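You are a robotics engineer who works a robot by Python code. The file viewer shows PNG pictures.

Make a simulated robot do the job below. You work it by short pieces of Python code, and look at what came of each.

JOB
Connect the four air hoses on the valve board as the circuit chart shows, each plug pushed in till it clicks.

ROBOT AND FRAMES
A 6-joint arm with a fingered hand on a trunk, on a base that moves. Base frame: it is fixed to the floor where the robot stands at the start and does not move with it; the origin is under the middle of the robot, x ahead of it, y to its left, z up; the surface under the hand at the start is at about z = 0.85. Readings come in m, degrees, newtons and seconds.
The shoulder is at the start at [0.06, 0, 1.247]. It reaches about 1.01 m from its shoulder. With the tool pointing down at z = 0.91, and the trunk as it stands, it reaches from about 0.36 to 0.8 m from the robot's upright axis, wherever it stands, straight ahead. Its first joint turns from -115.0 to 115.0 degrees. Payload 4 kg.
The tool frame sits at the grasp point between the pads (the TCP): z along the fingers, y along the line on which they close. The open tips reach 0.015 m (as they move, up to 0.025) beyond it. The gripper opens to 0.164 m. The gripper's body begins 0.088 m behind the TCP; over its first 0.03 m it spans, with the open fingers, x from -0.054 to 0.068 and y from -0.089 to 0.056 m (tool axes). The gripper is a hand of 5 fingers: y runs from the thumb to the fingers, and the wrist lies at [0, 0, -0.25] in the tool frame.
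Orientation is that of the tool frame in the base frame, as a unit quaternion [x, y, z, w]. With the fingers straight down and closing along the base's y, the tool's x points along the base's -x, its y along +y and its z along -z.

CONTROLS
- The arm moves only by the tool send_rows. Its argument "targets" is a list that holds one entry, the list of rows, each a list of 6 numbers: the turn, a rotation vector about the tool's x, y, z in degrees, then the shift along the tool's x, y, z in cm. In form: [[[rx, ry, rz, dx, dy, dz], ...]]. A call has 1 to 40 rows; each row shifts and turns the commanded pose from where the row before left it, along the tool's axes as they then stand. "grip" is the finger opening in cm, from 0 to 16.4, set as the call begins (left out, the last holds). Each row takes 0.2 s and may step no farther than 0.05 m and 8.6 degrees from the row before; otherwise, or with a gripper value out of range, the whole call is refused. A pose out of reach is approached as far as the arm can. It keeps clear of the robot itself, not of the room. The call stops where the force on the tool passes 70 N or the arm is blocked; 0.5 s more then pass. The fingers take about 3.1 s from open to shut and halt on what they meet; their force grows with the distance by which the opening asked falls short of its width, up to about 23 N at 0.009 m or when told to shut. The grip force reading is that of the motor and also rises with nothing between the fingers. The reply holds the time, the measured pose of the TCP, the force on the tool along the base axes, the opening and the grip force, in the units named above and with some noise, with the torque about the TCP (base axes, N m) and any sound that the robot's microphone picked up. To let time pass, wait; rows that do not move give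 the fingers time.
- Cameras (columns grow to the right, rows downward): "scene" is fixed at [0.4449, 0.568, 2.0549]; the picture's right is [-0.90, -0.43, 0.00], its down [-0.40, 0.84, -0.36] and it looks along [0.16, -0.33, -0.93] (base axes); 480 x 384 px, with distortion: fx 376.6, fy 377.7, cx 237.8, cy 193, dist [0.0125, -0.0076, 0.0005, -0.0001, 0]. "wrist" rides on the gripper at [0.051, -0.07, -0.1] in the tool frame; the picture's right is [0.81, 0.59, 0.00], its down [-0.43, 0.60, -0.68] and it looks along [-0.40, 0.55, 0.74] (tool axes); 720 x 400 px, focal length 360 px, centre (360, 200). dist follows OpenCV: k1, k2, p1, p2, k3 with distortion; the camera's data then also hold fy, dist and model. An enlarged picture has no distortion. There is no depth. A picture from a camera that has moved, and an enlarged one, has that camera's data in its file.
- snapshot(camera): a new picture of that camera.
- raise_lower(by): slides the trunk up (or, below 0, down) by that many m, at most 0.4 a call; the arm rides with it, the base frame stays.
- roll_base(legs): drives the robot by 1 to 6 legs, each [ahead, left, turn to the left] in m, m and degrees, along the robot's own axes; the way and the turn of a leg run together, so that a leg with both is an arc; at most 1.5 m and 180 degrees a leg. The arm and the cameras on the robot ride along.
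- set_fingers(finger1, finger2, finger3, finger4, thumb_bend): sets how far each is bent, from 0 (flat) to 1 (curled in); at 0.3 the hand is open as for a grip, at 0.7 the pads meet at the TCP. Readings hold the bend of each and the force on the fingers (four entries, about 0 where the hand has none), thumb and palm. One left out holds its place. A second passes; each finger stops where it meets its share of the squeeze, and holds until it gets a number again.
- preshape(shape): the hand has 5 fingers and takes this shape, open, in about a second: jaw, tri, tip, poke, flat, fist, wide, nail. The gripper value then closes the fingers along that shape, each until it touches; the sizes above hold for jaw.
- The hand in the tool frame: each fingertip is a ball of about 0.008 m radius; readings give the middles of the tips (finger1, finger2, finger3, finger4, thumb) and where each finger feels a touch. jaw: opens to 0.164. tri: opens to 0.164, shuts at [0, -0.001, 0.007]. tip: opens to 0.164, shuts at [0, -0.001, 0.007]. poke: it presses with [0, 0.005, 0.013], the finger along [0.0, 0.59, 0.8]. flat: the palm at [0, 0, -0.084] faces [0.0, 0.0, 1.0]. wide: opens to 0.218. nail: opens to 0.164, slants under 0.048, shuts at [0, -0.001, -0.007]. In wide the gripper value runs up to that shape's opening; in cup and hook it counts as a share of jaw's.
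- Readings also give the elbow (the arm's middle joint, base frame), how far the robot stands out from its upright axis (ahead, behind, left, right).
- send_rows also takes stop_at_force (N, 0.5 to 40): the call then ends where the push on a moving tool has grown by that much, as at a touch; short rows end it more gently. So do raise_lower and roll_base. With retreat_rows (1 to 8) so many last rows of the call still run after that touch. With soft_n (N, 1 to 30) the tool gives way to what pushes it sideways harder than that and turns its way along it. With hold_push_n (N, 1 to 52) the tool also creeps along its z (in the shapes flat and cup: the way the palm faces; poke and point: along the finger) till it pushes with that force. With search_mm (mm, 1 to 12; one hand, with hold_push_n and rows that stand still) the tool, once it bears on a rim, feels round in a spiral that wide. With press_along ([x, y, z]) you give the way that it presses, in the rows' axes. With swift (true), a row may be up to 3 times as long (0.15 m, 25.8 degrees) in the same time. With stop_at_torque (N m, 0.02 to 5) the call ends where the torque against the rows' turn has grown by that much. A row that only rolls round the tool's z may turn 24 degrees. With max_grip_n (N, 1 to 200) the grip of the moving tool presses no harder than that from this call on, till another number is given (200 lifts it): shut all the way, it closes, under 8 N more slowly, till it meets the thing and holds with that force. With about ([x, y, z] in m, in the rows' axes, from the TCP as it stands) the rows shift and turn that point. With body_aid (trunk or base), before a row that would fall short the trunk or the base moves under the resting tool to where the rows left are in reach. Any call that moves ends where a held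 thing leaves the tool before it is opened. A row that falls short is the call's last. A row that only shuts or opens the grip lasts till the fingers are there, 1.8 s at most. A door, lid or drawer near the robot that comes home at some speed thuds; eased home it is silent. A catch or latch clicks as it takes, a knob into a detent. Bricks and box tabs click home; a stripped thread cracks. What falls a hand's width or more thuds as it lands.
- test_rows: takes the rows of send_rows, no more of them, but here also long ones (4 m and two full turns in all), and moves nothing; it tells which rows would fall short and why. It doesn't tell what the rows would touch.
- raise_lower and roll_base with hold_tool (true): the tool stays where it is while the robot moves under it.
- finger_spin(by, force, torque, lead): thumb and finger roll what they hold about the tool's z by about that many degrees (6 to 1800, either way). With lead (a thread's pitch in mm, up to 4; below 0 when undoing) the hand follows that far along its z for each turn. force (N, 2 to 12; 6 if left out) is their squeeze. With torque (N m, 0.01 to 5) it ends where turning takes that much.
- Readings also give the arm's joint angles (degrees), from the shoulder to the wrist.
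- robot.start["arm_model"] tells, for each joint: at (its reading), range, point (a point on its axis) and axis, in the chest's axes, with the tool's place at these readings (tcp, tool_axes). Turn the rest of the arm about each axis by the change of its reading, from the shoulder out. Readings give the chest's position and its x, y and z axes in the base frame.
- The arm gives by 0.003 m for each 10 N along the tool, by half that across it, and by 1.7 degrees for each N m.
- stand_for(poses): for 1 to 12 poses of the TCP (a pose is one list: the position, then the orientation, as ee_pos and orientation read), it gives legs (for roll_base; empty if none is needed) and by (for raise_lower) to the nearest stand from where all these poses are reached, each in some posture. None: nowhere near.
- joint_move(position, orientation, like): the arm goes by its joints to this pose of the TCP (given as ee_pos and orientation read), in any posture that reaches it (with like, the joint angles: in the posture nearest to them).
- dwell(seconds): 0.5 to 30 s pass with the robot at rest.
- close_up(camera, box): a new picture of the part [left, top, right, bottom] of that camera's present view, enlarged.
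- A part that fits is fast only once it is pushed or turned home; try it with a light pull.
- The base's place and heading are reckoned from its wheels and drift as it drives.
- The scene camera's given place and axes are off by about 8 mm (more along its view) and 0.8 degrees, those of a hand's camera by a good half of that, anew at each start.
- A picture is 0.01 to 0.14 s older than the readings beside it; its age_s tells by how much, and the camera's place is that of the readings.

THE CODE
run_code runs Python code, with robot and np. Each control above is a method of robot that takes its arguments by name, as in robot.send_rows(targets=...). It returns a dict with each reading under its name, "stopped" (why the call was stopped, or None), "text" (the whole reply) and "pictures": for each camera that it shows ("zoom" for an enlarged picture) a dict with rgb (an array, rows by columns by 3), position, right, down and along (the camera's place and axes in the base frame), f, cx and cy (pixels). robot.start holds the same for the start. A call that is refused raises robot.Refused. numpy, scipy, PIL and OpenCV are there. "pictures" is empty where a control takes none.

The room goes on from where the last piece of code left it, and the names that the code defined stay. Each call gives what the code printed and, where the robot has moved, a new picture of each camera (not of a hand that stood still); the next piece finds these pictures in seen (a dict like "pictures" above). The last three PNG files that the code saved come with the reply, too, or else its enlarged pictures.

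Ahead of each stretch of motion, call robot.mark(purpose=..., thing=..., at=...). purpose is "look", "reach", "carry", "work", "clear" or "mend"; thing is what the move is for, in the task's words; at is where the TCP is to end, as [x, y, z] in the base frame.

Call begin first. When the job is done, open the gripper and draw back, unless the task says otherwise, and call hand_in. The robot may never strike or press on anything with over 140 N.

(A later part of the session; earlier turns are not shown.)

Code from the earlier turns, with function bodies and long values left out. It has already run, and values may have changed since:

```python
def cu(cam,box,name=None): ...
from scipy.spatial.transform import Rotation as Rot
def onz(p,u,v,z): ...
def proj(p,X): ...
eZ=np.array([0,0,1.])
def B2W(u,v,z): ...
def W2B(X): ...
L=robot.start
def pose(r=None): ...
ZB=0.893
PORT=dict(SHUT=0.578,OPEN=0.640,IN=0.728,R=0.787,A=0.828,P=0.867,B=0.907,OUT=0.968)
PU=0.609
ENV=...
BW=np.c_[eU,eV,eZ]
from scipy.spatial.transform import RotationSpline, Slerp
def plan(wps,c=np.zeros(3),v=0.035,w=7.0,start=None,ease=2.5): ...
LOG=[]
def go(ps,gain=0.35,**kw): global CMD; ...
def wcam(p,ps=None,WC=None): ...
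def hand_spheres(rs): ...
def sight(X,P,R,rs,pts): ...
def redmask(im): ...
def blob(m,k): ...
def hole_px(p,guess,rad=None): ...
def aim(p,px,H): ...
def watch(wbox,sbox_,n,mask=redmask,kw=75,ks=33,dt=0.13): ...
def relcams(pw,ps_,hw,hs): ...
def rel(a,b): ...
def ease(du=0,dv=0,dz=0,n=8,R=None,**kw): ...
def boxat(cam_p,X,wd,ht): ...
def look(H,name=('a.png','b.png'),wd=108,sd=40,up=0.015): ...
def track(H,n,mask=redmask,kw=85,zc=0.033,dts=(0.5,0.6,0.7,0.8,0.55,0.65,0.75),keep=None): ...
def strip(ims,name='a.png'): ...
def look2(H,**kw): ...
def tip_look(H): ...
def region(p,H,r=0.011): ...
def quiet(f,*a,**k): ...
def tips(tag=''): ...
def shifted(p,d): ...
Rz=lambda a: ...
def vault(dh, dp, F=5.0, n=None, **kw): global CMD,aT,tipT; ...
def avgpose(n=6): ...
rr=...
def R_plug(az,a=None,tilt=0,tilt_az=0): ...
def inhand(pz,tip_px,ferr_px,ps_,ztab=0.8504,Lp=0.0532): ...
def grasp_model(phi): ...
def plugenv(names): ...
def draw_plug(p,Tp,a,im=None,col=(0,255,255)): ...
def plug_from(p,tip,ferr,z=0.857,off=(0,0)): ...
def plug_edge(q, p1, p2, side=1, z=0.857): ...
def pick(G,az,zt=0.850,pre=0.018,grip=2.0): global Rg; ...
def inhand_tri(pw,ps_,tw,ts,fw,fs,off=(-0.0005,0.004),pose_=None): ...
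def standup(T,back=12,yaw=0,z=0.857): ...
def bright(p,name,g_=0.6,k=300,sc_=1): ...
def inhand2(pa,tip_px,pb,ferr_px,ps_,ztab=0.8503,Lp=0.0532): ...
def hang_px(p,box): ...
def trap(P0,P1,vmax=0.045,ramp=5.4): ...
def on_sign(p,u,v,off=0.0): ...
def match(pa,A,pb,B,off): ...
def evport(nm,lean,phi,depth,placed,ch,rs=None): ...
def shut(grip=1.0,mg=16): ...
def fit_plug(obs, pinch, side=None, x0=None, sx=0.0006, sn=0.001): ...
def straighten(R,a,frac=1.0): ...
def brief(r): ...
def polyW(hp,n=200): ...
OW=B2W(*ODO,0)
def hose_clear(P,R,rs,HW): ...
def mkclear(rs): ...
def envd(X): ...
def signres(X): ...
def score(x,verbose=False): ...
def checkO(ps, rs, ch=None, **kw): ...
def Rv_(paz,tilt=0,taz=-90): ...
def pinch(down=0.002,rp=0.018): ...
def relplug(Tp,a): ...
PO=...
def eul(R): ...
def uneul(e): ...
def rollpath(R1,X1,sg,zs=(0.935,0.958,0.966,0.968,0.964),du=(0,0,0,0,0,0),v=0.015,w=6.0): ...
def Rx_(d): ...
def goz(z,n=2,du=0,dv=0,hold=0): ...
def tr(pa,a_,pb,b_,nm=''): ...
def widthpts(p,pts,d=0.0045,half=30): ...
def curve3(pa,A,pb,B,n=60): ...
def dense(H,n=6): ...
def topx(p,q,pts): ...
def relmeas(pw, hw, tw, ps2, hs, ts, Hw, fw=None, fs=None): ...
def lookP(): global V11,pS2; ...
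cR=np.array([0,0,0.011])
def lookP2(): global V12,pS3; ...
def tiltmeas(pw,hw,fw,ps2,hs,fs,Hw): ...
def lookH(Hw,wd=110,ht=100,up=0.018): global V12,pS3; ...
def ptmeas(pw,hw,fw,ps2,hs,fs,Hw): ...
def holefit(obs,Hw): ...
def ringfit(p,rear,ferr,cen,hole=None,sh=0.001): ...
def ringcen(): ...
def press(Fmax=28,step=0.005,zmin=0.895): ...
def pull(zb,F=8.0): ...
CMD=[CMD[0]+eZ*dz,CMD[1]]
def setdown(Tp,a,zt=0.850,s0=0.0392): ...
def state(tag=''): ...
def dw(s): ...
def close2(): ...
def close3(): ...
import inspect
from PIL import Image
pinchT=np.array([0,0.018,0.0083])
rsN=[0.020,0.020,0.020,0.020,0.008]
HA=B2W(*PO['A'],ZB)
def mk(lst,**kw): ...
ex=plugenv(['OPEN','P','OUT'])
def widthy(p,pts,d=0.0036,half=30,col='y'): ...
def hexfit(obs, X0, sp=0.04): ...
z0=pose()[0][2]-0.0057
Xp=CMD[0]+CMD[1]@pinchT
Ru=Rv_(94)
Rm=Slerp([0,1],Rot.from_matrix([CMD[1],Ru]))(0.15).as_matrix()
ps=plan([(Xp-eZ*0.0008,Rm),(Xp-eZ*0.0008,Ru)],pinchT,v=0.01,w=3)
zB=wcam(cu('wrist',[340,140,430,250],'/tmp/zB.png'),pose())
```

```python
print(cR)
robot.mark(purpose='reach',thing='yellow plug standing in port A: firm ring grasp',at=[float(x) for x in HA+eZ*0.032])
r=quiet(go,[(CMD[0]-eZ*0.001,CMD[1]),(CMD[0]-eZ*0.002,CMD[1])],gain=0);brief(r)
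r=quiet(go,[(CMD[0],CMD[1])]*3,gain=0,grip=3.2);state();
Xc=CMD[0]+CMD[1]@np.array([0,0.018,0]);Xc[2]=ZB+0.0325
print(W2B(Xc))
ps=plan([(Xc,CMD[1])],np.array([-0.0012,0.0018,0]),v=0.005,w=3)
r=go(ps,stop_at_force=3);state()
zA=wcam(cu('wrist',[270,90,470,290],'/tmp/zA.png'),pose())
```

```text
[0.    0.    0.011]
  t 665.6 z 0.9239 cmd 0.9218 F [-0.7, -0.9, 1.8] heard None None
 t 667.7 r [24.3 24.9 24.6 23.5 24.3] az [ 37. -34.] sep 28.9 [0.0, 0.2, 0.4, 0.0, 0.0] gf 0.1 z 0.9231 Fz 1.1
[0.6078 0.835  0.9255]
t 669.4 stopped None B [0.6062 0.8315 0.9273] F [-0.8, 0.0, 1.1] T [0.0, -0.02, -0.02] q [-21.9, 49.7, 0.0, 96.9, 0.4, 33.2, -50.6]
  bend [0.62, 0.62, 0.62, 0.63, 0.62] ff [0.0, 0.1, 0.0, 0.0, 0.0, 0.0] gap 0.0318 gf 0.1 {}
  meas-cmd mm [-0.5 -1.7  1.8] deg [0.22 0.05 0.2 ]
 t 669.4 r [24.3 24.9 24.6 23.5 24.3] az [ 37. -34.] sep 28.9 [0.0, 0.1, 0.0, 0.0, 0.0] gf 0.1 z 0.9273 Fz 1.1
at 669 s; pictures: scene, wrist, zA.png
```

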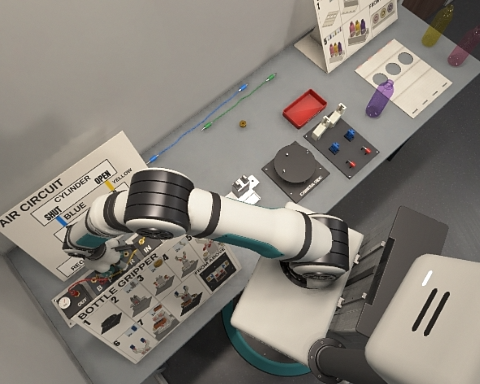

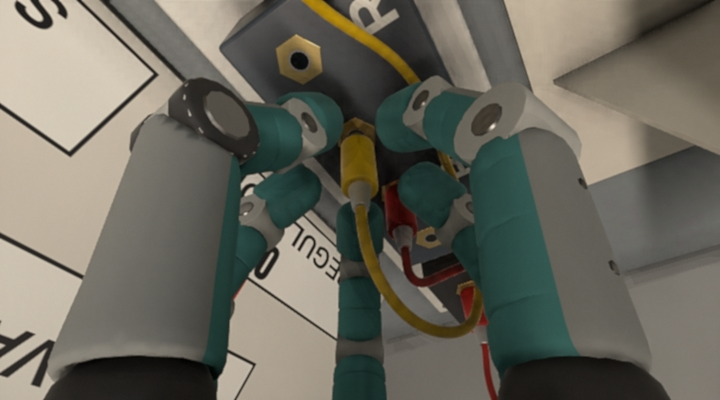

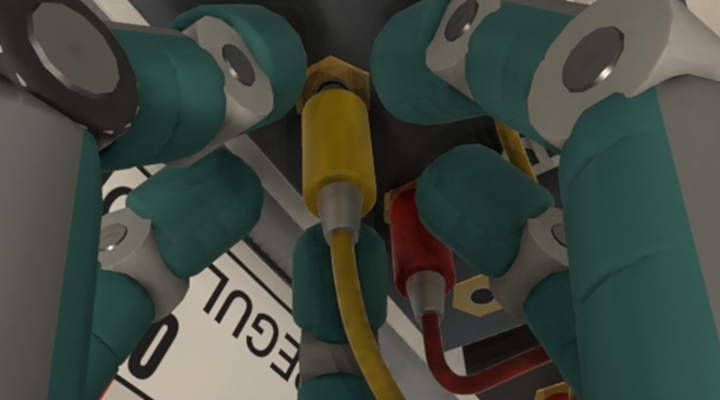

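```python
r=go([(CMD[0]-eZ*0.001,CMD[1])]*6,gain=0,grip=0,max_grip_n=200);state();print(L['touch']);print(L['text'][-300:])
pR=cu('wrist',[305,120,415,240],'/tmp/zA.png')
```

```text
t 672.0 stopped None B [0.6052 0.8327 0.9245] F [-0.5, -0.2, 0.4] T [0.0, -0.01, 0.01] q [-21.9, 49.9, 0.0, 96.7, 0.4, 33.2, -50.5]
  bend [0.69, 0.68, 0.67, 0.69, 0.69] ff [20.5, 20.0, 22.9, 19.4, 23.5, 0.0] gap 0.0052 gf 22.9 {'touch': [[0.0049, -0.0019, 0.0065], [0.0041, 0.007, 0.0062], [-0.0053, 0.0075, 0.0063], [-0.0078, -0.0014, 0.0065], [-0.0003, -0.0053, 0.0077]]}
  meas-cmd mm [-1.4  0.1 -0.6] deg [0.01 0.12 0.13]
 t 672.0 r [10.1 12.6 13.8 12.2  8.5] az [ 40. -36.] sep 16.2 [20.5, 20.0, 22.9, 19.4, 23.5] gf 22.9 z 0.9245 Fz 0.4
[[0.0049, -0.0019, 0.0065], [0.0041, 0.007, 0.0062], [-0.0053, 0.0075, 0.0063], [-0.0078, -0.0014, 0.0065], [-0.0003, -0.0053, 0.0077]]
about the tool's z of: [220.0, -120.0]
trunk travel left (down, up): [-0.824, 0.166]
robot x, y, heading: [0.3062, 0.3314, -0.7]
stands out: [0.632, 0.326, 0.308, 0.308]
chest position: [0.3087, 0.337, 1.2955]
chest axes: [[0.9999, -0.0103, -0.0019], [0.0103, 0.9999, -0.0017], [0.0019, 0.0016, 1.0]]
at 672 s; pictures: scene, wrist, zA.png
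```

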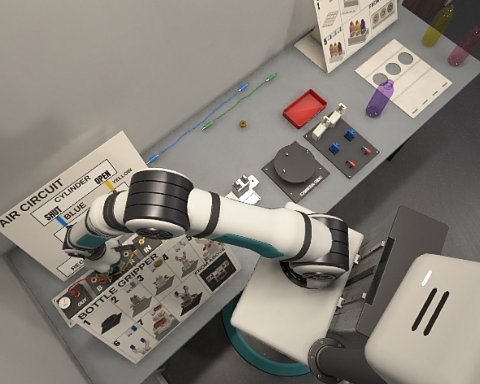

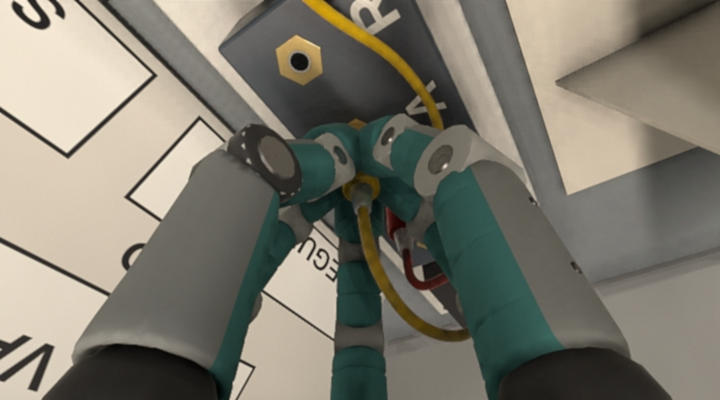

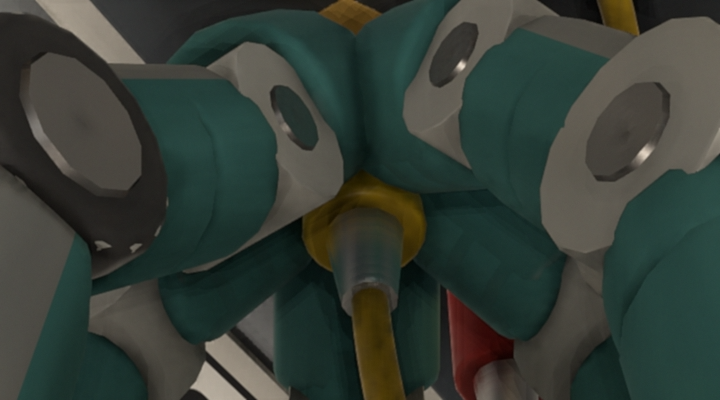

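```python
cen=ringcen();P_,R_=pose()
holeT=R_.T@(HA-P_);print(holeT)
tipR,aR=ringfit(pR,np.array((364,228)),np.array((371,292)),cen,holeT,sh=0.0015)
rsC=[0.0101,0.0126,0.0138,0.0122,0.0085]
X0=CMD[0].copy()
psA=[(X0+eZ*z_,CMD[1]) for z_ in (0.002,0.005,0.009,0.014)]
psB=plan([(B2W(0.609,0.826,0.97),Rv_(93)),(B2W(0.613,0.805,1.035),Rv_(82)),(B2W(0.611,0.805,1.075),Rv_(45)),(B2W(0.622,0.835,1.07),Rv_(5))],v=0.016,w=6.5,start=psA[-1],ease=1.5)
checkO(psA+psB,rsC,extra=ex)
```

```text
ring centre [-1.2  1.8  7.2]
[-0.0029 -0.0005  0.0315]
tip [-2.4 -1.8 44. ] a [-0.022 -0.091  0.996] res [ 0.2  0.2 -0.  -0.2 -0.6 -0.3  0.5 -0.1]
24 rows; qmin [-22.  31.  97.   0.  33. -50.] qmax [-19.  50. 103.   0.  48.  38.] maxstep [1. 2. 1. 0. 1. 7.] end [-21.  35.  97.   0.  48.  38.] 
    [(10, 'plugP', 'f3mid', 0), (18, 'blocks', 'f5tip', 0), (48, 'bsign', 'cam', 8), (60, 'air', 'f4prox', 0), (61, 'table', 'f5tip', 0)]
at 672 s; pictures: none, as the robot has not moved
```

```python
robot.mark(purpose='carry',thing='yellow hose, second plug: from A to valve port B',at=[float(x) for x in B2W(*PO['B'],ZB+0.045)])
r=go(psA,gain=0,stop_at_force=12);state()
if not r['stopped']:
    r=go(psB);state()
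s2=cu('scene',[50,190,180,294],'/tmp/s2.png')
pw=wcam(robot.snapshot(camera='wrist')['pictures']['wrist'],pose());Image.fromarray(pw['rgb']).resize((1440,800),Image.LANCZOS).save('/tmp/w1.png')
```

```text
t 673.5 stopped None B [0.6066 0.8324 0.9388] F [-0.2, -1.3, 0.0] T [0.03, -0.02, 0.0] q [-21.9, 48.2, 0.0, 97.3, 0.4, 34.3, -50.5]
  bend [0.69, 0.68, 0.67, 0.69, 0.69] ff [20.3, 21.6, 23.8, 20.5, 23.0, 0.0] gap 0.0053 gf 23.1 {'touch': [[0.0052, -0.001, 0.0064], [0.0043, 0.0074, 0.0061], [-0.0056, 0.0082, 0.007], [-0.0068, -0.0011, 0.0063], [0.0003, -0.0058, 0.0071]]}
  meas-cmd mm [ 0.  -0.2 -0.3] deg [0.14 0.03 0.13]
 t 673.5 r [10.1 12.6 13.8 12.2  8.5] az [ 40. -36.] sep 16.2 [20.3, 21.6, 23.8, 20.5, 23.0] gf 23.1 z 0.9388 Fz 0.0
t 677.8 stopped None B [0.6217 0.8355 1.07  ] F [-0.6, -0.4, -0.9] T [-0.01, 0.02, -0.02] q [-21.1, 35.3, 0.0, 96.4, 0.1, 48.3, 37.9]
  bend [0.69, 0.68, 0.67, 0.69, 0.69] ff [20.8, 23.0, 25.3, 20.7, 21.5, 0.1] gap 0.0053 gf 22.9 {'touch': [[0.0068, 0.0, 0.007], [0.0044, 0.0079, 0.0057], [-0.0048, 0.0075, 0.0069], [-0.0069, -0.0014, 0.0063], [0.0003, -0.0042, 0.0074]]}
  meas-cmd mm [-0.3  0.5  0. ] deg [-0.2   0.12  0.05]
 t 677.8 r [ 9.6 12.1 13.8 12.2  8.5] az [ 36. -36.] sep 15.3 [20.8, 23.0, 25.3, 20.7, 21.5] gf 22.9 z 1.07 Fz -0.9
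at 678 s; pictures: scene, wrist, s2.png, w1.png
```

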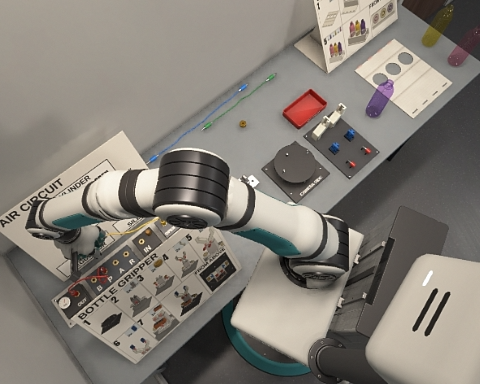

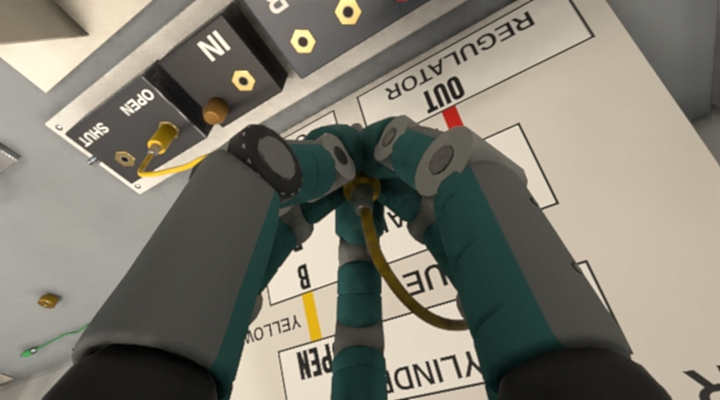

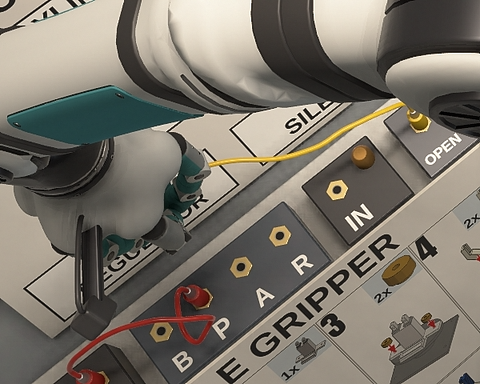

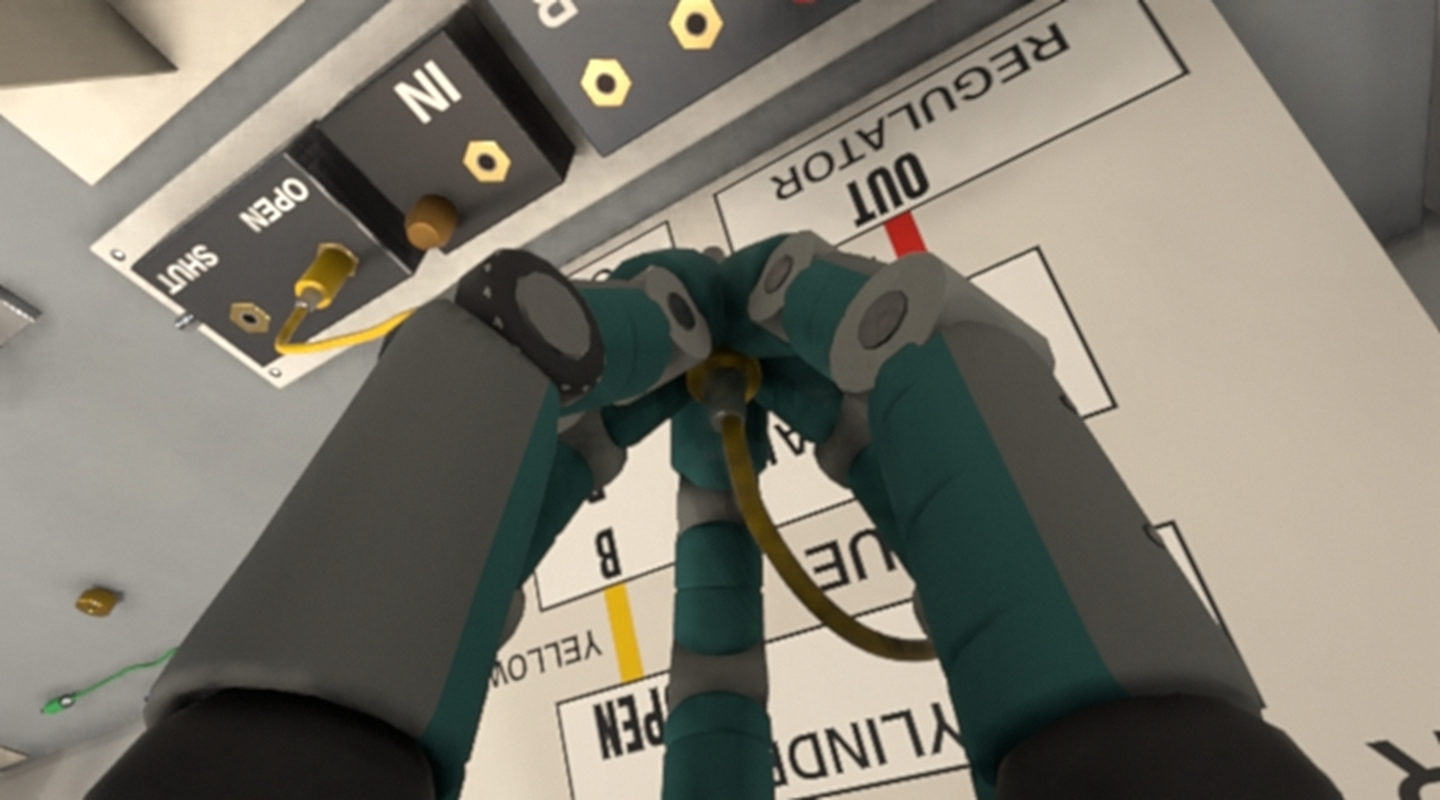

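```python
rr=[x for x in LOG if abs(x['t']-651.6)<0.05 and x.get('pictures')][0]
pold=wcam(rr['pictures']['wrist'],pose(rr))
Image.fromarray(pold['rgb'][0:140,450:650]).resize((1000,700),Image.LANCZOS).save('/tmp/w1.png')
s2=cu('scene',[58,255,128,311],'/tmp/s2.png');Image.fromarray(s2['rgb']).resize((960,768),Image.LANCZOS).save('/tmp/s2.png')
pR=cu('wrist',[305,110,415,230],'/tmp/zA.png')
```

```text
Traceback (most recent call last):
  File "code327", line 1, in <module>
    rr=[x for x in LOG if abs(x['t']-651.6)<0.05 and x.get('pictures')][0]
       ~~~~~~~~~~~~~~~~~~~~~~~~~~~~~~~~~~~~~~~~~~~~~~~~~~~~~~~~~~~~~~~~^^^
IndexError: list index out of range
at 678 s; pictures: none, as the robot has not moved
```

```python
print([(x['t'],list(x.get('pictures',{}).keys())) for x in LOG[-14:]])
s2=cu('scene',[58,255,128,311],'/tmp/s2.png');Image.fromarray(s2['rgb']).resize((960,768),Image.LANCZOS).save('/tmp/s2.png')
pR=cu('wrist',[305,110,415,230],'/tmp/zA.png')
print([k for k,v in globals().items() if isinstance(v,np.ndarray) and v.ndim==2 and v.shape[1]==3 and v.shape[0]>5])
```

```text
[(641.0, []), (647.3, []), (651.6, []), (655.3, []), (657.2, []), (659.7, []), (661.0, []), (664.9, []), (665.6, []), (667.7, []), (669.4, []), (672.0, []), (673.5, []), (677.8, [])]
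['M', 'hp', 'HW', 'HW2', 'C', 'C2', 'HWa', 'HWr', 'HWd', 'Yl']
at 678 s; pictures: s2.png, zA.png
```

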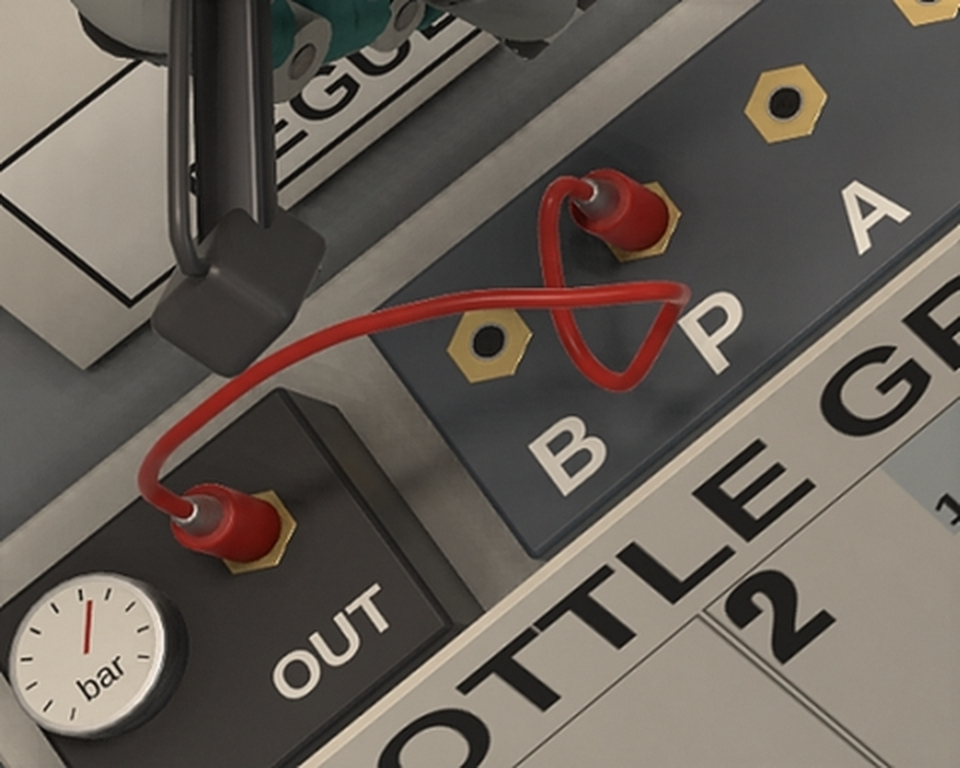

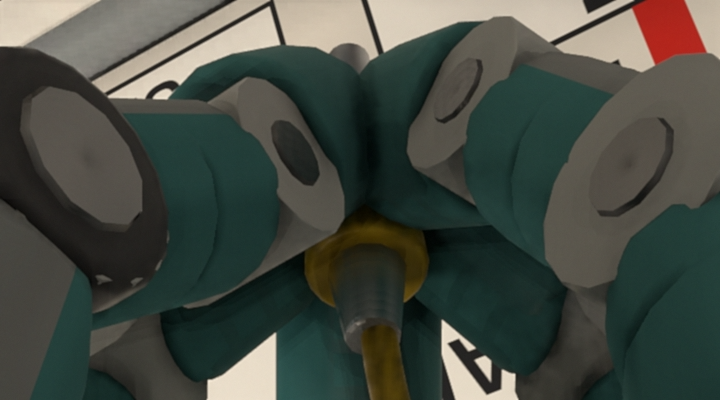

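```python
rr=[x for x in LOG if abs(x['t']-651.6)<0.05][0]
pold=wcam(pw,pose(rr))
s2o=dict(s2);s2o['position']=np.array(s2['position'])+OW
Sr=np.array([(590,192),(555,190),(545,230),(555,290),(580,355),(620,385),(655,345),(685,295),(600,295),(500,298),(400,315),(300,350),(220,400),(165,450),(147,485),(185,515)])/2
a1=curve3(pold,[(482,62),(492,74),(505,69),(520,50),(535,30)],s2o,Sr[:7])
a2=curve3(pold,[(537,20),(527,22)],s2o,Sr[5:8])
a3=curve3(pold,[(548,33),(563,55),(578,85),(592,110),(608,121),(603,107),(590,90)],s2o,Sr[7:])
tipR,aR=fit_plug([(pR,0.0,(349,57)),(pR,0.0435,(366,265)),(pR,0.0532,(372,332))],ringcen(),x0=np.r_[tipR,aR[:2]])
```

```text
(482, 62) [290.  96.] [0.6125 0.8763 0.9172] 0.0
(492, 74) [278.  95.] [0.61   0.8769 0.9363] 1.0
(505, 69) [293.  96.] [0.5962 0.869  0.9581] 0.0
(520, 50) [278. 148.] [0.5921 0.8904 0.9308] 0.0
(535, 30) [292. 179.] [0.578  0.894  0.9279] 0.0
(537, 20) [341. 149.] [0.5624 0.8657 0.9635] 0.0
(527, 22) [342. 149.] [0.5668 0.8671 0.9535] 0.8
(548, 33) [324. 148.] [0.5641 0.8692 0.9743] 0.0
(563, 55) [290. 148.] [0.5693 0.8778 0.9855] 0.0
(578, 85) [235. 152.] [0.5803 0.894  0.9927] 0.0
(592, 110) [162. 171.] [0.5951 0.9213 0.9886] 0.0
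(608, 121) [150. 175.] [0.5924 0.923  1.002 ] 0.6
(603, 107) [197. 159.] [0.5822 0.9039 1.0085] 0.0
(590, 90) [232. 152.] [0.5771 0.8931 1.0031] 0.0
ring centre [-0.2  2.4  7.2]
tip [-2.1 -0.3 41.7] a [-0.0363 -0.0367  0.9987] phi 2.1 res [ 0.1 -0.3  0.4  1.8 -0.1 -1.5 -1.  -1.4] s 35.1
at 678 s; pictures: none, as the robot has not moved
```

```python
tipR=np.array([-0.0023,-0.0005,0.0418]);aR=np.array([-0.036,-0.042,1]);aR/=np.linalg.norm(aR)
HB=B2W(*PO['B'],ZB)
RB=straighten(Rv_(-18),aR)
ps=plan([(B2W(0.645,0.875,0.995),Rv_(-10)),(B2W(0.655,0.905,0.93),RB),(B2W(0.645,0.913,0.906),RB),(HB+eZ*0.008,RB)],tipR,v=0.012,w=5)
checkO(ps,rsC,extra=ex)
HWred=dense([B2W(*x) for x in [(0.608,0.873,0.928),(0.607,0.877,0.94),(0.597,0.885,0.945),(0.582,0.892,0.94),(0.566,0.89,0.94),(0.563,0.878,0.95),(0.563,0.866,0.965),(0.569,0.878,0.986),(0.58,0.894,0.995),(0.594,0.922,0.995),(0.602,0.95,0.985),(0.608,0.97,0.955),(0.607,0.973,0.928)]])
print([hose_clear(p,r_,rsC,HWred) for p,r_ in ps])
```

```text
19 rows; qmin [-28.  35.  80.  -2.  38.  38.] qmax [-21.  56.  96.   0.  50.  70.] maxstep [1. 2. 2. 0. 1. 3.] end [-28.  53.  86.  -2.  38.  70.] 
    [(14, 'plugP', 'f4tip', 16), (28, 'plugOUT', 'f1mid', 17), (33, 'blocks', 'f4tip', 18), (40, 'air', 'f2prox', 13), (54, 'rib2', 'f5prox', 18)]
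Traceback (most recent call last):
  File "code330", line 6, in <module>
    HWred=dense([B2W(*x) for x in [(0.608,0.873,0.928),(0.607,0.877,0.94),(0.597,0.885,0.945),(0.582,0.892,0.94),(0.566,0.89,0.94),(0.563,0.878,0.95),(0.563,0.866,0.965),(0.569,0.878,0.986),(0.58,0.894,0.995),(0.594,0.922,0.995),(0.602,0.95,0.985),(0.608,0.97,0.955),(0.607,0.973,0.928)]])
  File "code243", line 4, in dense
    t=np.linspace(0,len(H)-1,n*len(H));return np.c_[[np.interp(t,range(len(H)),H[:,k]) for k in range(3)]].T
                                                                               ~^^^^^
TypeError: list indices must be integers or slices, not tuple
at 678 s; pictures: none, as the robot has not moved
```

```python
HWred=dense(np.array([B2W(*x) for x in [(0.608,0.873,0.928),(0.607,0.877,0.94),(0.597,0.885,0.945),(0.582,0.892,0.94),(0.566,0.89,0.94),(0.563,0.878,0.95),(0.563,0.866,0.965),(0.569,0.878,0.986),(0.58,0.894,0.995),(0.594,0.922,0.995),(0.602,0.95,0.985),(0.608,0.97,0.955),(0.607,0.973,0.928)]]))
print([(float(a),b) for a,b in [hose_clear(p,r_,rsC,HWred) for p,r_ in ps]])
r=go(ps[:13]);
r=go(ps[13:],stop_at_force=5);state()
zH=wcam(cu('wrist',[310,85,400,135],'/tmp/zH.png'),pose())
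P_,R_=pose();print('tip',W2B(P_+R_@tipR),proj(zH,P_+R_@tipR),proj(zH,HB))
s2=cu('scene',[40,200,170,304],'/tmp/s2.png')
```

```text
[(79.9, 'f1tip'), (76.2, 'f1tip'), (71.7, 'f1tip'), (67.4, 'f5tip'), (62.1, 'f5tip'), (56.2, 'f5tip'), (49.3, 'f5mid'), (42.3, 'f5mid'), (34.6, 'f5mid'), (26.4, 'f5mid'), (18.2, 'f5mid'), (8.2, 'f5prox'), (-0.6, 'f5prox'), (-5.5, 'f5prox'), (-12.1, 'f5prox'), (-1.5, 'f5prox'), (0.9, 'f1mid'), (-5.7, 'f1mid'), (-7.0, 'f1mid')]
t 680.8 stopped None B [0.6532 0.9089 0.9645] F [-0.4, -0.2, -1.0] T [0.0, 0.01, -0.01] q [-24.4, 54.0, 0.0, 80.5, -1.9, 42.5, 65.9]
  bend [0.69, 0.68, 0.67, 0.69, 0.69] ff [20.7, 22.9, 25.6, 21.0, 21.2, 0.0] gap 0.0053 gf 22.8 {'touch': [[0.0065, -0.0002, 0.0066], [0.0039, 0.0072, 0.0059], [-0.0054, 0.0087, 0.0071], [-0.0072, -0.0005, 0.0062], [-0.0008, -0.0041, 0.0064]]}
  meas-cmd mm [ 0.7  0.5 -0.3] deg [-0.04 -0.03 -0.05]
t 683.7 stopped None B [0.6068 0.9149 0.9444] F [0.8, -0.2, -1.0] T [0.01, 0.02, 0.03] q [-28.0, 52.9, 0.0, 86.6, -2.4, 37.5, 69.9]
  bend [0.69, 0.68, 0.67, 0.69, 0.69] ff [21.6, 21.6, 25.0, 20.7, 24.8, 0.0] gap 0.0053 gf 23.1 {'touch': [[0.0046, -0.0012, 0.0068], [0.004, 0.0072, 0.0061], [-0.0049, 0.0081, 0.0062], [-0.0067, -0.0018, 0.0062], [-0.0001, -0.0044, 0.0071]]}
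  meas-cmd mm [-0.1  0.8  1.6] deg [ 0.13 -0.19 -0.05]
 t 683.7 r [ 9.7 12.9 13.8 12.2  8.9] az [ 39. -36.] sep 16.4 [21.6, 21.6, 25.0, 20.7, 24.8] gf 23.1 z 0.9444 Fz -1.0
tip [0.6079 0.9139 0.9026] [369.2471 333.0998] [351.5327 256.6208]
at 684 s; pictures: scene, wrist, zH.png, s2.png
```

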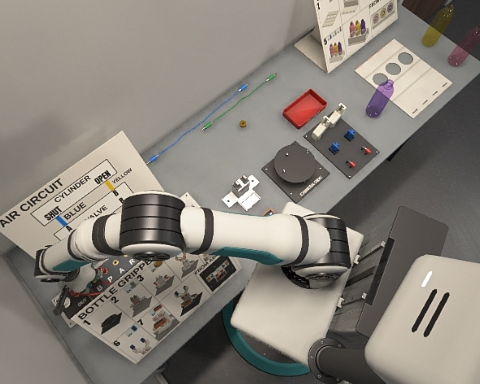

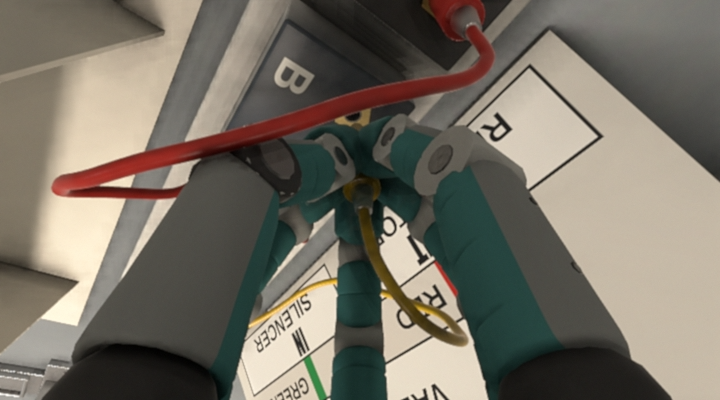

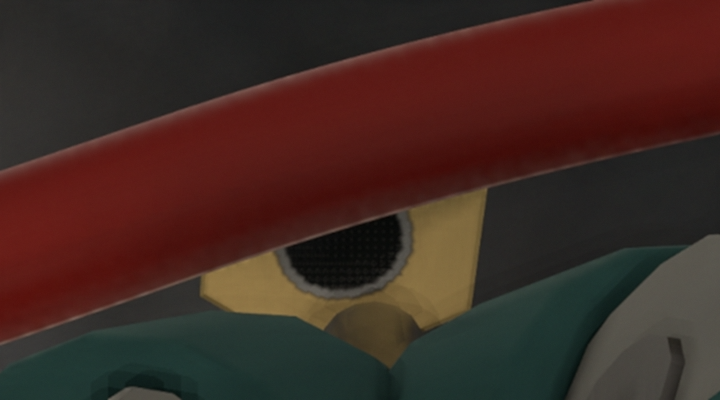

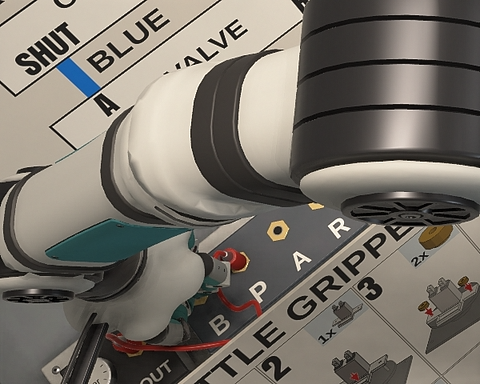

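```python
P_,R_=pose();Tz=(P_+R_@tipR)[2]
Tm=onz(zH,371,340,Tz);Hm=onz(zH,345,242,ZB);print(W2B(Tm),W2B(Hm),(Tm-Hm)@BW*1000)
for dz in (-0.001,0.001): print(dz,(Tm-onz(zH,345,242,ZB+dz))@BW*1000)
print(np.linalg.norm(onz(zH,277,250,ZB)-onz(zH,413,235,ZB))*1000)
```

```text
[0.6082 0.9136 0.9026] [0.6069 0.9136 0.893 ] [ 1.3066 -0.0064  9.561 ]
-0.001 [ 0.9341  0.4436 10.561 ]
0.001 [ 1.679  -0.4565  8.561 ]
8.111207725986983
at 684 s; pictures: none, as the robot has not moved
```

```python
robot.mark(purpose='work',thing='yellow plug: push into valve port B till it clicks',at=[float(x) for x in HB+eZ*0.024])
z0=pose()[0][2]-0.0096
d0=B2W(-0.0011,0,0)
ps=[(CMD[0]+d0-eZ*z_,CMD[1]) for z_ in np.r_[0.003,0.006,np.arange(0.008,0.0201,0.0015)]]
r=go(ps,stop_at_force=6);state();print('depth',(z0-pose()[0][2])*1000)
```

```text
t 686.3 stopped None B [0.6048 0.9157 0.9237] F [2.0, -2.2, 2.9] T [-0.05, -0.1, -0.03] q [-28.3, 55.0, 0.0, 86.1, -2.8, 35.7, 70.6]
  bend [0.69, 0.68, 0.67, 0.69, 0.69] ff [21.8, 22.4, 26.1, 20.4, 24.0, 0.1] gap 0.0053 gf 23.0 {'touch': [[0.0052, 0.0008, 0.0059], [0.0042, 0.007, 0.0056], [-0.0054, 0.0081, 0.0075], [-0.0073, -0.0006, 0.0063], [0.0002, -0.0028, 0.0056]]}
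  meas-cmd mm [-0.9  1.3  0.3] deg [-0.07 -0.29 -0.04]
 t 686.3 r [ 9.2 12.9 13.8 12.2  8.9] az [ 39. -36.] sep 16.4 [21.8, 22.4, 26.1, 20.4, 24.0] gf 23.0 z 0.9237 Fz 2.9
depth 11.099999999999998
at 686 s; pictures: scene, wrist
```

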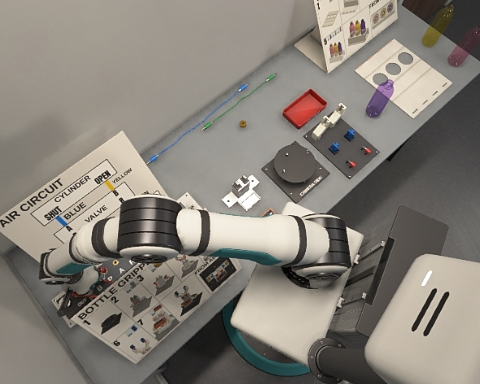

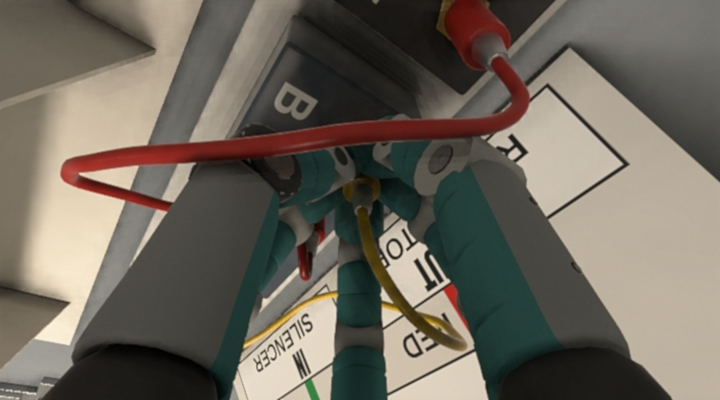

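```python
h=press(step=0.006);print(h);zb=pose()[0][2];print('depth',(z0-zb)*1000)
ok=pull(zb);print(ok)
```

```text
t 687.1 z 0.9211 cmd 0.9174 F [0.6, 0.1, 8.7] heard None None
     F [0.5 0.3 8.7] ff [22.7, 22.7, 26.3, 21.3, 25.5]
  t 687.9 z 0.9168 cmd 0.9114 F [-1.2, 0.3, 10.6] heard snap None
     F [-1.2 -0.2 10.6] ff [23.0, 22.3, 26.4, 21.9, 26.1]
  t 688.8 z 0.9164 cmd 0.9054 F [-1.1, 0.9, 20.6] heard None None
     F [-1.4  0.4 20.6] ff [23.9, 23.5, 27.5, 23.4, 27.2]
  t 689.6 z 0.9163 cmd 0.9014 F [-4.0, -2.1, 30.8] heard None None
     F [-2.9 -3.5 30.8] ff [24.6, 24.6, 28.9, 25.5, 28.7]
['snap']
depth 18.49999999999996
  t 691.1 z 0.9201 cmd 0.9228 F [4.6, 0.1, -10.3] heard None None
pull [  4.2077   1.8615 -10.3   ] rise 3.8
True
at 691 s; pictures: scene, wrist
```

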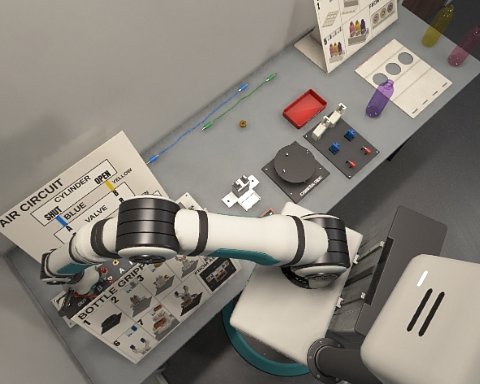

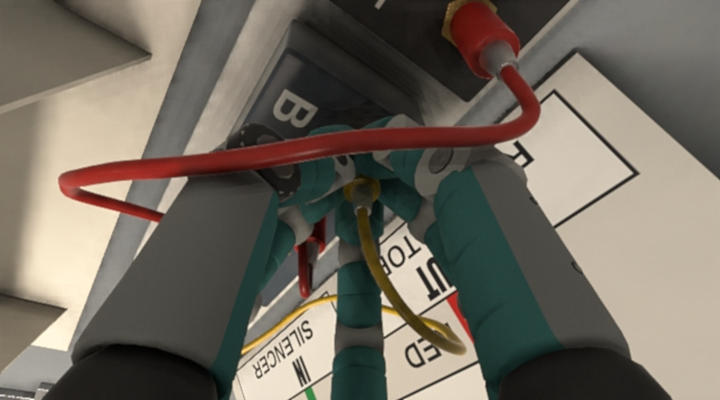

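```python
print(L['ft_torque'],L.get('mean force'))
r=goz(CMD[0][2],n=1,du=0.0012,dv=0.0005,hold=4);print(np.array(L['mean force'])@BW,L['ft_torque'],'rise',(pose()[0][2]-zb)*1000)
```

```text
[0.0, -0.08, 0.03] [4.66, 0.11, -9.89]
  t 692.2 z 0.9203 cmd 0.9228 F [2.7, 1.8, -7.4] heard None None
[ 2.4539  2.3007 -8.57  ] [0.05, -0.06, -0.01] rise 4.0000000000000036
at 692 s; pictures: scene, wrist
```

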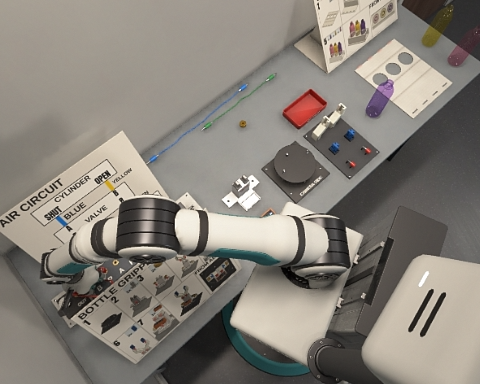

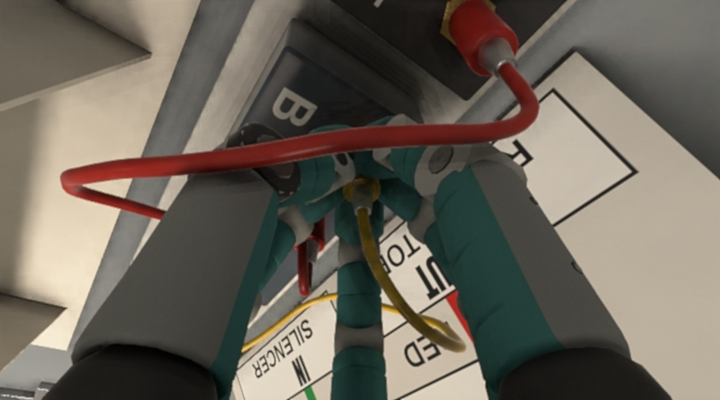

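```python
r=goz(CMD[0][2]+0.0004,n=1,du=0.0013,dv=0.0012,hold=4);print(np.array(L['mean force'])@BW,L['ft_torque'],'rise',(pose()[0][2]-zb)*1000)
zB=wcam(cu('wrist',[330,120,400,230],'/tmp/zB.png'),pose())
```

```text
t 693.3 z 0.9207 cmd 0.9232 F [-2.1, 0.3, -9.8] heard None None
[-1.6639 -0.5307 -9.03  ] [0.0, 0.09, -0.02] rise 4.3999999999999595
at 693 s; pictures: scene, wrist, zB.png
```

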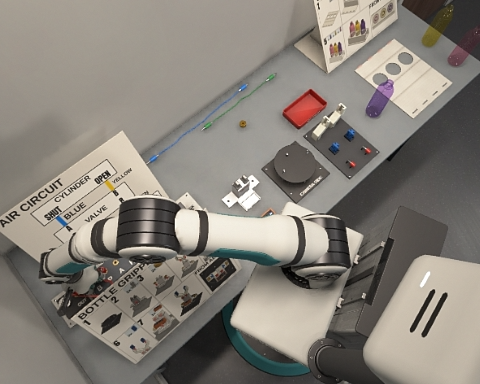

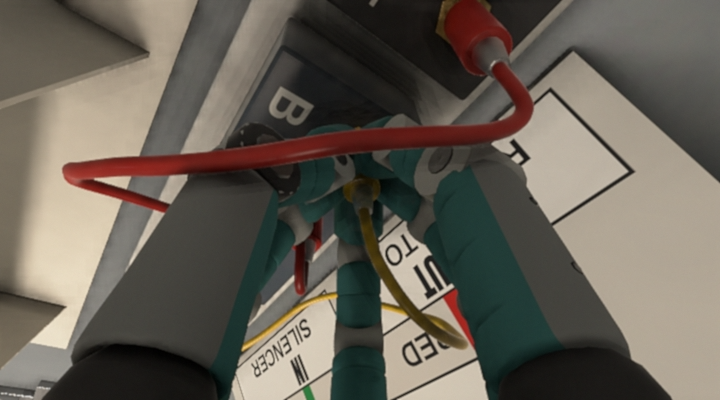

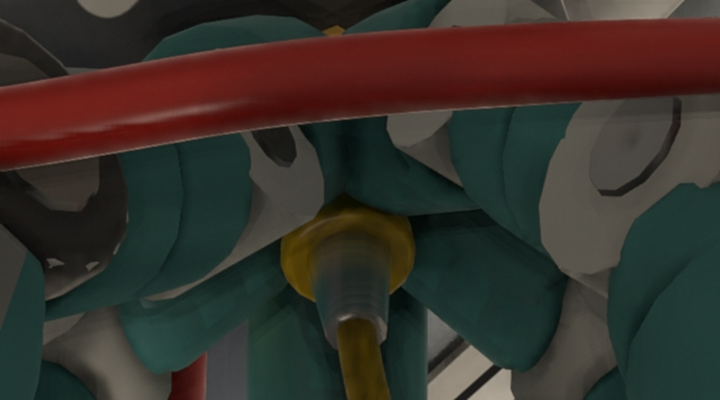

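```python
robot.mark(purpose='clear',thing='yellow plug in B',at=[float(x) for x in HB+eZ*0.13])
r=goz(zb-0.0012,n=2,du=-0.0006,dv=-0.0003)
r=quiet(go,[(CMD[0],CMD[1])]*3,gain=0,grip=3.0);state()
zs=[0.003,0.008,0.015,0.023,0.031,0.039,0.047,0.055,0.063,0.071,0.079,0.087,0.095,0.103]
r=go([(CMD[0]+eZ*z_,CMD[1]) for z_ in zs],stop_at_force=4);state()
```

```text
t 693.9 z 0.9198 cmd 0.9151 F [-6.7, -1.8, 4.4] heard None None
 t 696.5 r [15.5 14.5 15.2 14.5 16.3] az [ 37. -38.] sep 18.1 [0.0, 0.4, 1.2, 0.3, 0.0] gf 3.0 z 0.9206 Fz 1.1
t 698.5 stopped stopped in row 6: the held thing left the tool; the commanded pose is now the measured one B [0.6062 0.9155 0.9441] F [0.0, -0.3, 0.0] T [-0.05, 0.03, -0.03] q [-28.2, 53.0, 0.0, 86.1, -2.4, 38.2, 70.2]
  bend [0.63, 0.63, 0.63, 0.63, 0.63] ff [0.1, 0.0, 0.0, 0.1, 0.0, 0.0] gap 0.0292 gf 0.2 {}
  meas-cmd mm [-1.4  0.2  0.4] deg [-0.17  0.11 -0.08]
 t 698.5 r [23.8 22.5 21.4 23.4 24.4] az [ 35. -35.] sep 24.9 [0.1, 0.0, 0.0, 0.1, 0.0] gf 0.2 z 0.9441 Fz 0.0
at 698 s; pictures: scene, wrist
```

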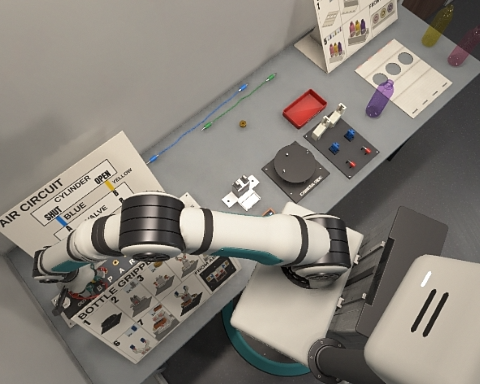

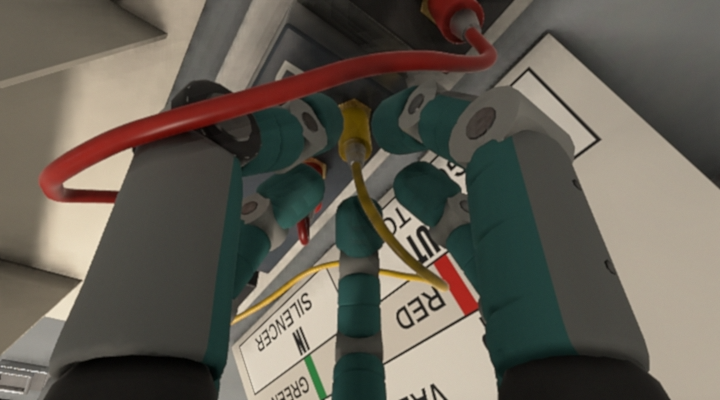

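```python
r=go([(CMD[0]+eZ*z_,CMD[1]) for z_ in np.arange(0.005,0.061,0.005)],stop_at_force=4);state()
```

```text
t 701.9 stopped None B [0.605  0.9164 1.0052] F [0.2, -0.1, -0.1] T [-0.01, 0.02, 0.01] q [-28.3, 46.3, 0.0, 88.0, -2.2, 43.0, 70.0]
  bend [0.63, 0.63, 0.63, 0.63, 0.63] ff [0.1, 0.0, 0.0, 0.0, 0.0, 0.0] gap 0.0294 gf 0.0 {}
  meas-cmd mm [-2.2  1.   1.4] deg [-0.11  0.07 -0.05]
 t 701.9 r [23.8 22.5 23.4 23.4 23.4] az [ 35. -35.] sep 26.3 [0.1, 0.0, 0.0, 0.0, 0.0] gf 0.0 z 1.0052 Fz -0.1
at 702 s; pictures: scene, wrist
```

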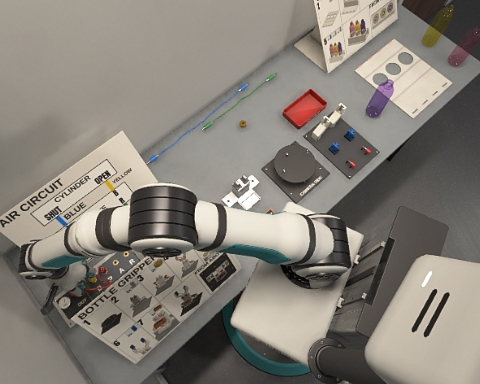

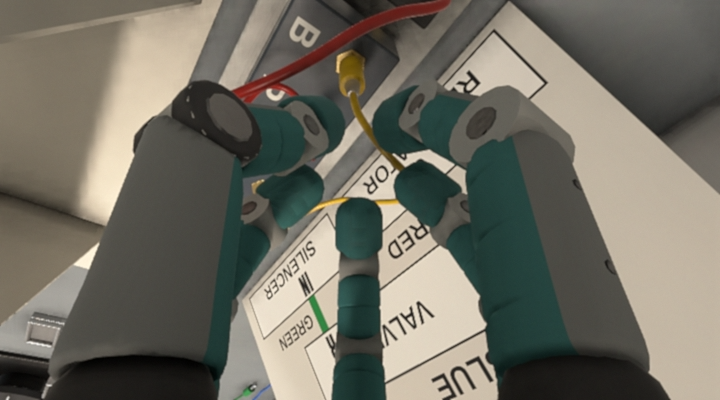

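```python
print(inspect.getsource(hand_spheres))
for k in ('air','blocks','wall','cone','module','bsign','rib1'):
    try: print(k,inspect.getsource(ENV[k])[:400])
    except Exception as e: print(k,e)
C_,Rd_,N_=hand_spheres(rsC)
for c_,r_,n_ in zip(C_,Rd_,N_):
    if n_.startswith('f2') or n_ in('cam',) or n_.startswith('f5'): print(n_,round(np.hypot(*c_[:2])*1000,1),round(c_[2]*1000,1),round(r_*1000,1))
print(PU,PORT)
```

```text
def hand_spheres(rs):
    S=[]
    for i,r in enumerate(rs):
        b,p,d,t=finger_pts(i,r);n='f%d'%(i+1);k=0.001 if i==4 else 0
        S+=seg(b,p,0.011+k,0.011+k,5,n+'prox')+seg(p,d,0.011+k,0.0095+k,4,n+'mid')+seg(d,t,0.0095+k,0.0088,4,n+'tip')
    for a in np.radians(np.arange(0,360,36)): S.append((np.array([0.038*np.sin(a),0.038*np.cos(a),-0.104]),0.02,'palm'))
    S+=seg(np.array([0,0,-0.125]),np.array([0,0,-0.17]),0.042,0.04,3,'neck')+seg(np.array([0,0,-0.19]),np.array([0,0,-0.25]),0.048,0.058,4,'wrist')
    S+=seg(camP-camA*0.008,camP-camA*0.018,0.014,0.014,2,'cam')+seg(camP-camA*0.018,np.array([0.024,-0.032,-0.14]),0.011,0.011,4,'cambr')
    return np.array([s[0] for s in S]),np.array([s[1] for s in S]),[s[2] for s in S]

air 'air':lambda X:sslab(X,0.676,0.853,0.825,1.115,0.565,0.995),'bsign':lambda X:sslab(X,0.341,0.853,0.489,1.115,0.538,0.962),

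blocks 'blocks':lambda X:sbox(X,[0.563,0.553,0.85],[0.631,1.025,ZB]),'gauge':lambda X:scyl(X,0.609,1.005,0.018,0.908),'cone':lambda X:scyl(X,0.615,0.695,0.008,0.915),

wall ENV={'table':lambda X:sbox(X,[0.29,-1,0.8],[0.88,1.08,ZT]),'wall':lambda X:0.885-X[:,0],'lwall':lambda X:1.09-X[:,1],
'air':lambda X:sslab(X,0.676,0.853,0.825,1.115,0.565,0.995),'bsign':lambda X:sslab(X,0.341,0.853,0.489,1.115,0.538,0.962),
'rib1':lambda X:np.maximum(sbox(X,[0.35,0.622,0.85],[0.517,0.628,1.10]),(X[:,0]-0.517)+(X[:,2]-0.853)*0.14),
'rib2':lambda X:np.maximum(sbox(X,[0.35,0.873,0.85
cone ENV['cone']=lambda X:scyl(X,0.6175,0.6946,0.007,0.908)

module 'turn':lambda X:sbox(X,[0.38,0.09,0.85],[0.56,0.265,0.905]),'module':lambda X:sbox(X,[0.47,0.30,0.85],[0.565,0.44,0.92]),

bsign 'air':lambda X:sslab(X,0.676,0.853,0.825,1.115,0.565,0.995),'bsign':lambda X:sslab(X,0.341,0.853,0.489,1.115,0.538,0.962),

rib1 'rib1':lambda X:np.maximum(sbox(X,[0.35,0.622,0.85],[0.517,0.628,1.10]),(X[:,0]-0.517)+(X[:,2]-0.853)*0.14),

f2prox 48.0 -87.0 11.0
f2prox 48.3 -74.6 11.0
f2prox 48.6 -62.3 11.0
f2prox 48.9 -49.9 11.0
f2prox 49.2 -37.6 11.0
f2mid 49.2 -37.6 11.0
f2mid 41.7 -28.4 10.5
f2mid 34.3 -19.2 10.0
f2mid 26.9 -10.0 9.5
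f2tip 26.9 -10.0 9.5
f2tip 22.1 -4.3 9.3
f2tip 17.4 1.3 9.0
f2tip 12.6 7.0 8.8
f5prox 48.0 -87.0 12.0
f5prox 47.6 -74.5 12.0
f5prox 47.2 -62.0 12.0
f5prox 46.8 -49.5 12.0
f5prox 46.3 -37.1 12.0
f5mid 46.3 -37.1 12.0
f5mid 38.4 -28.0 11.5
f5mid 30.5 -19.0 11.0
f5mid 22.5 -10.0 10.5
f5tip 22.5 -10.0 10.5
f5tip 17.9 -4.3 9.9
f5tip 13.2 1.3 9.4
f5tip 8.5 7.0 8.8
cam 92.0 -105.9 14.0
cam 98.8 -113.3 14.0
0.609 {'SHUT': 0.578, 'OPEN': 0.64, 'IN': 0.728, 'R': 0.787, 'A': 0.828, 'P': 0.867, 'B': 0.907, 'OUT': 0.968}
at 702 s; pictures: none, as the robot has not moved
```

```python
sG=cu('scene',[190,62,290,142],'/tmp/sG.png');Image.fromarray(sG['rgb']).resize((960,768),Image.LANCZOS).save('/tmp/sG.png')
sB=cu('scene',[130,115,230,195],'/tmp/sB.png');Image.fromarray(sB['rgb']).resize((960,768),Image.LANCZOS).save('/tmp/sB.png')
```

```text
at 702 s; pictures: sG.png, sB.png
```

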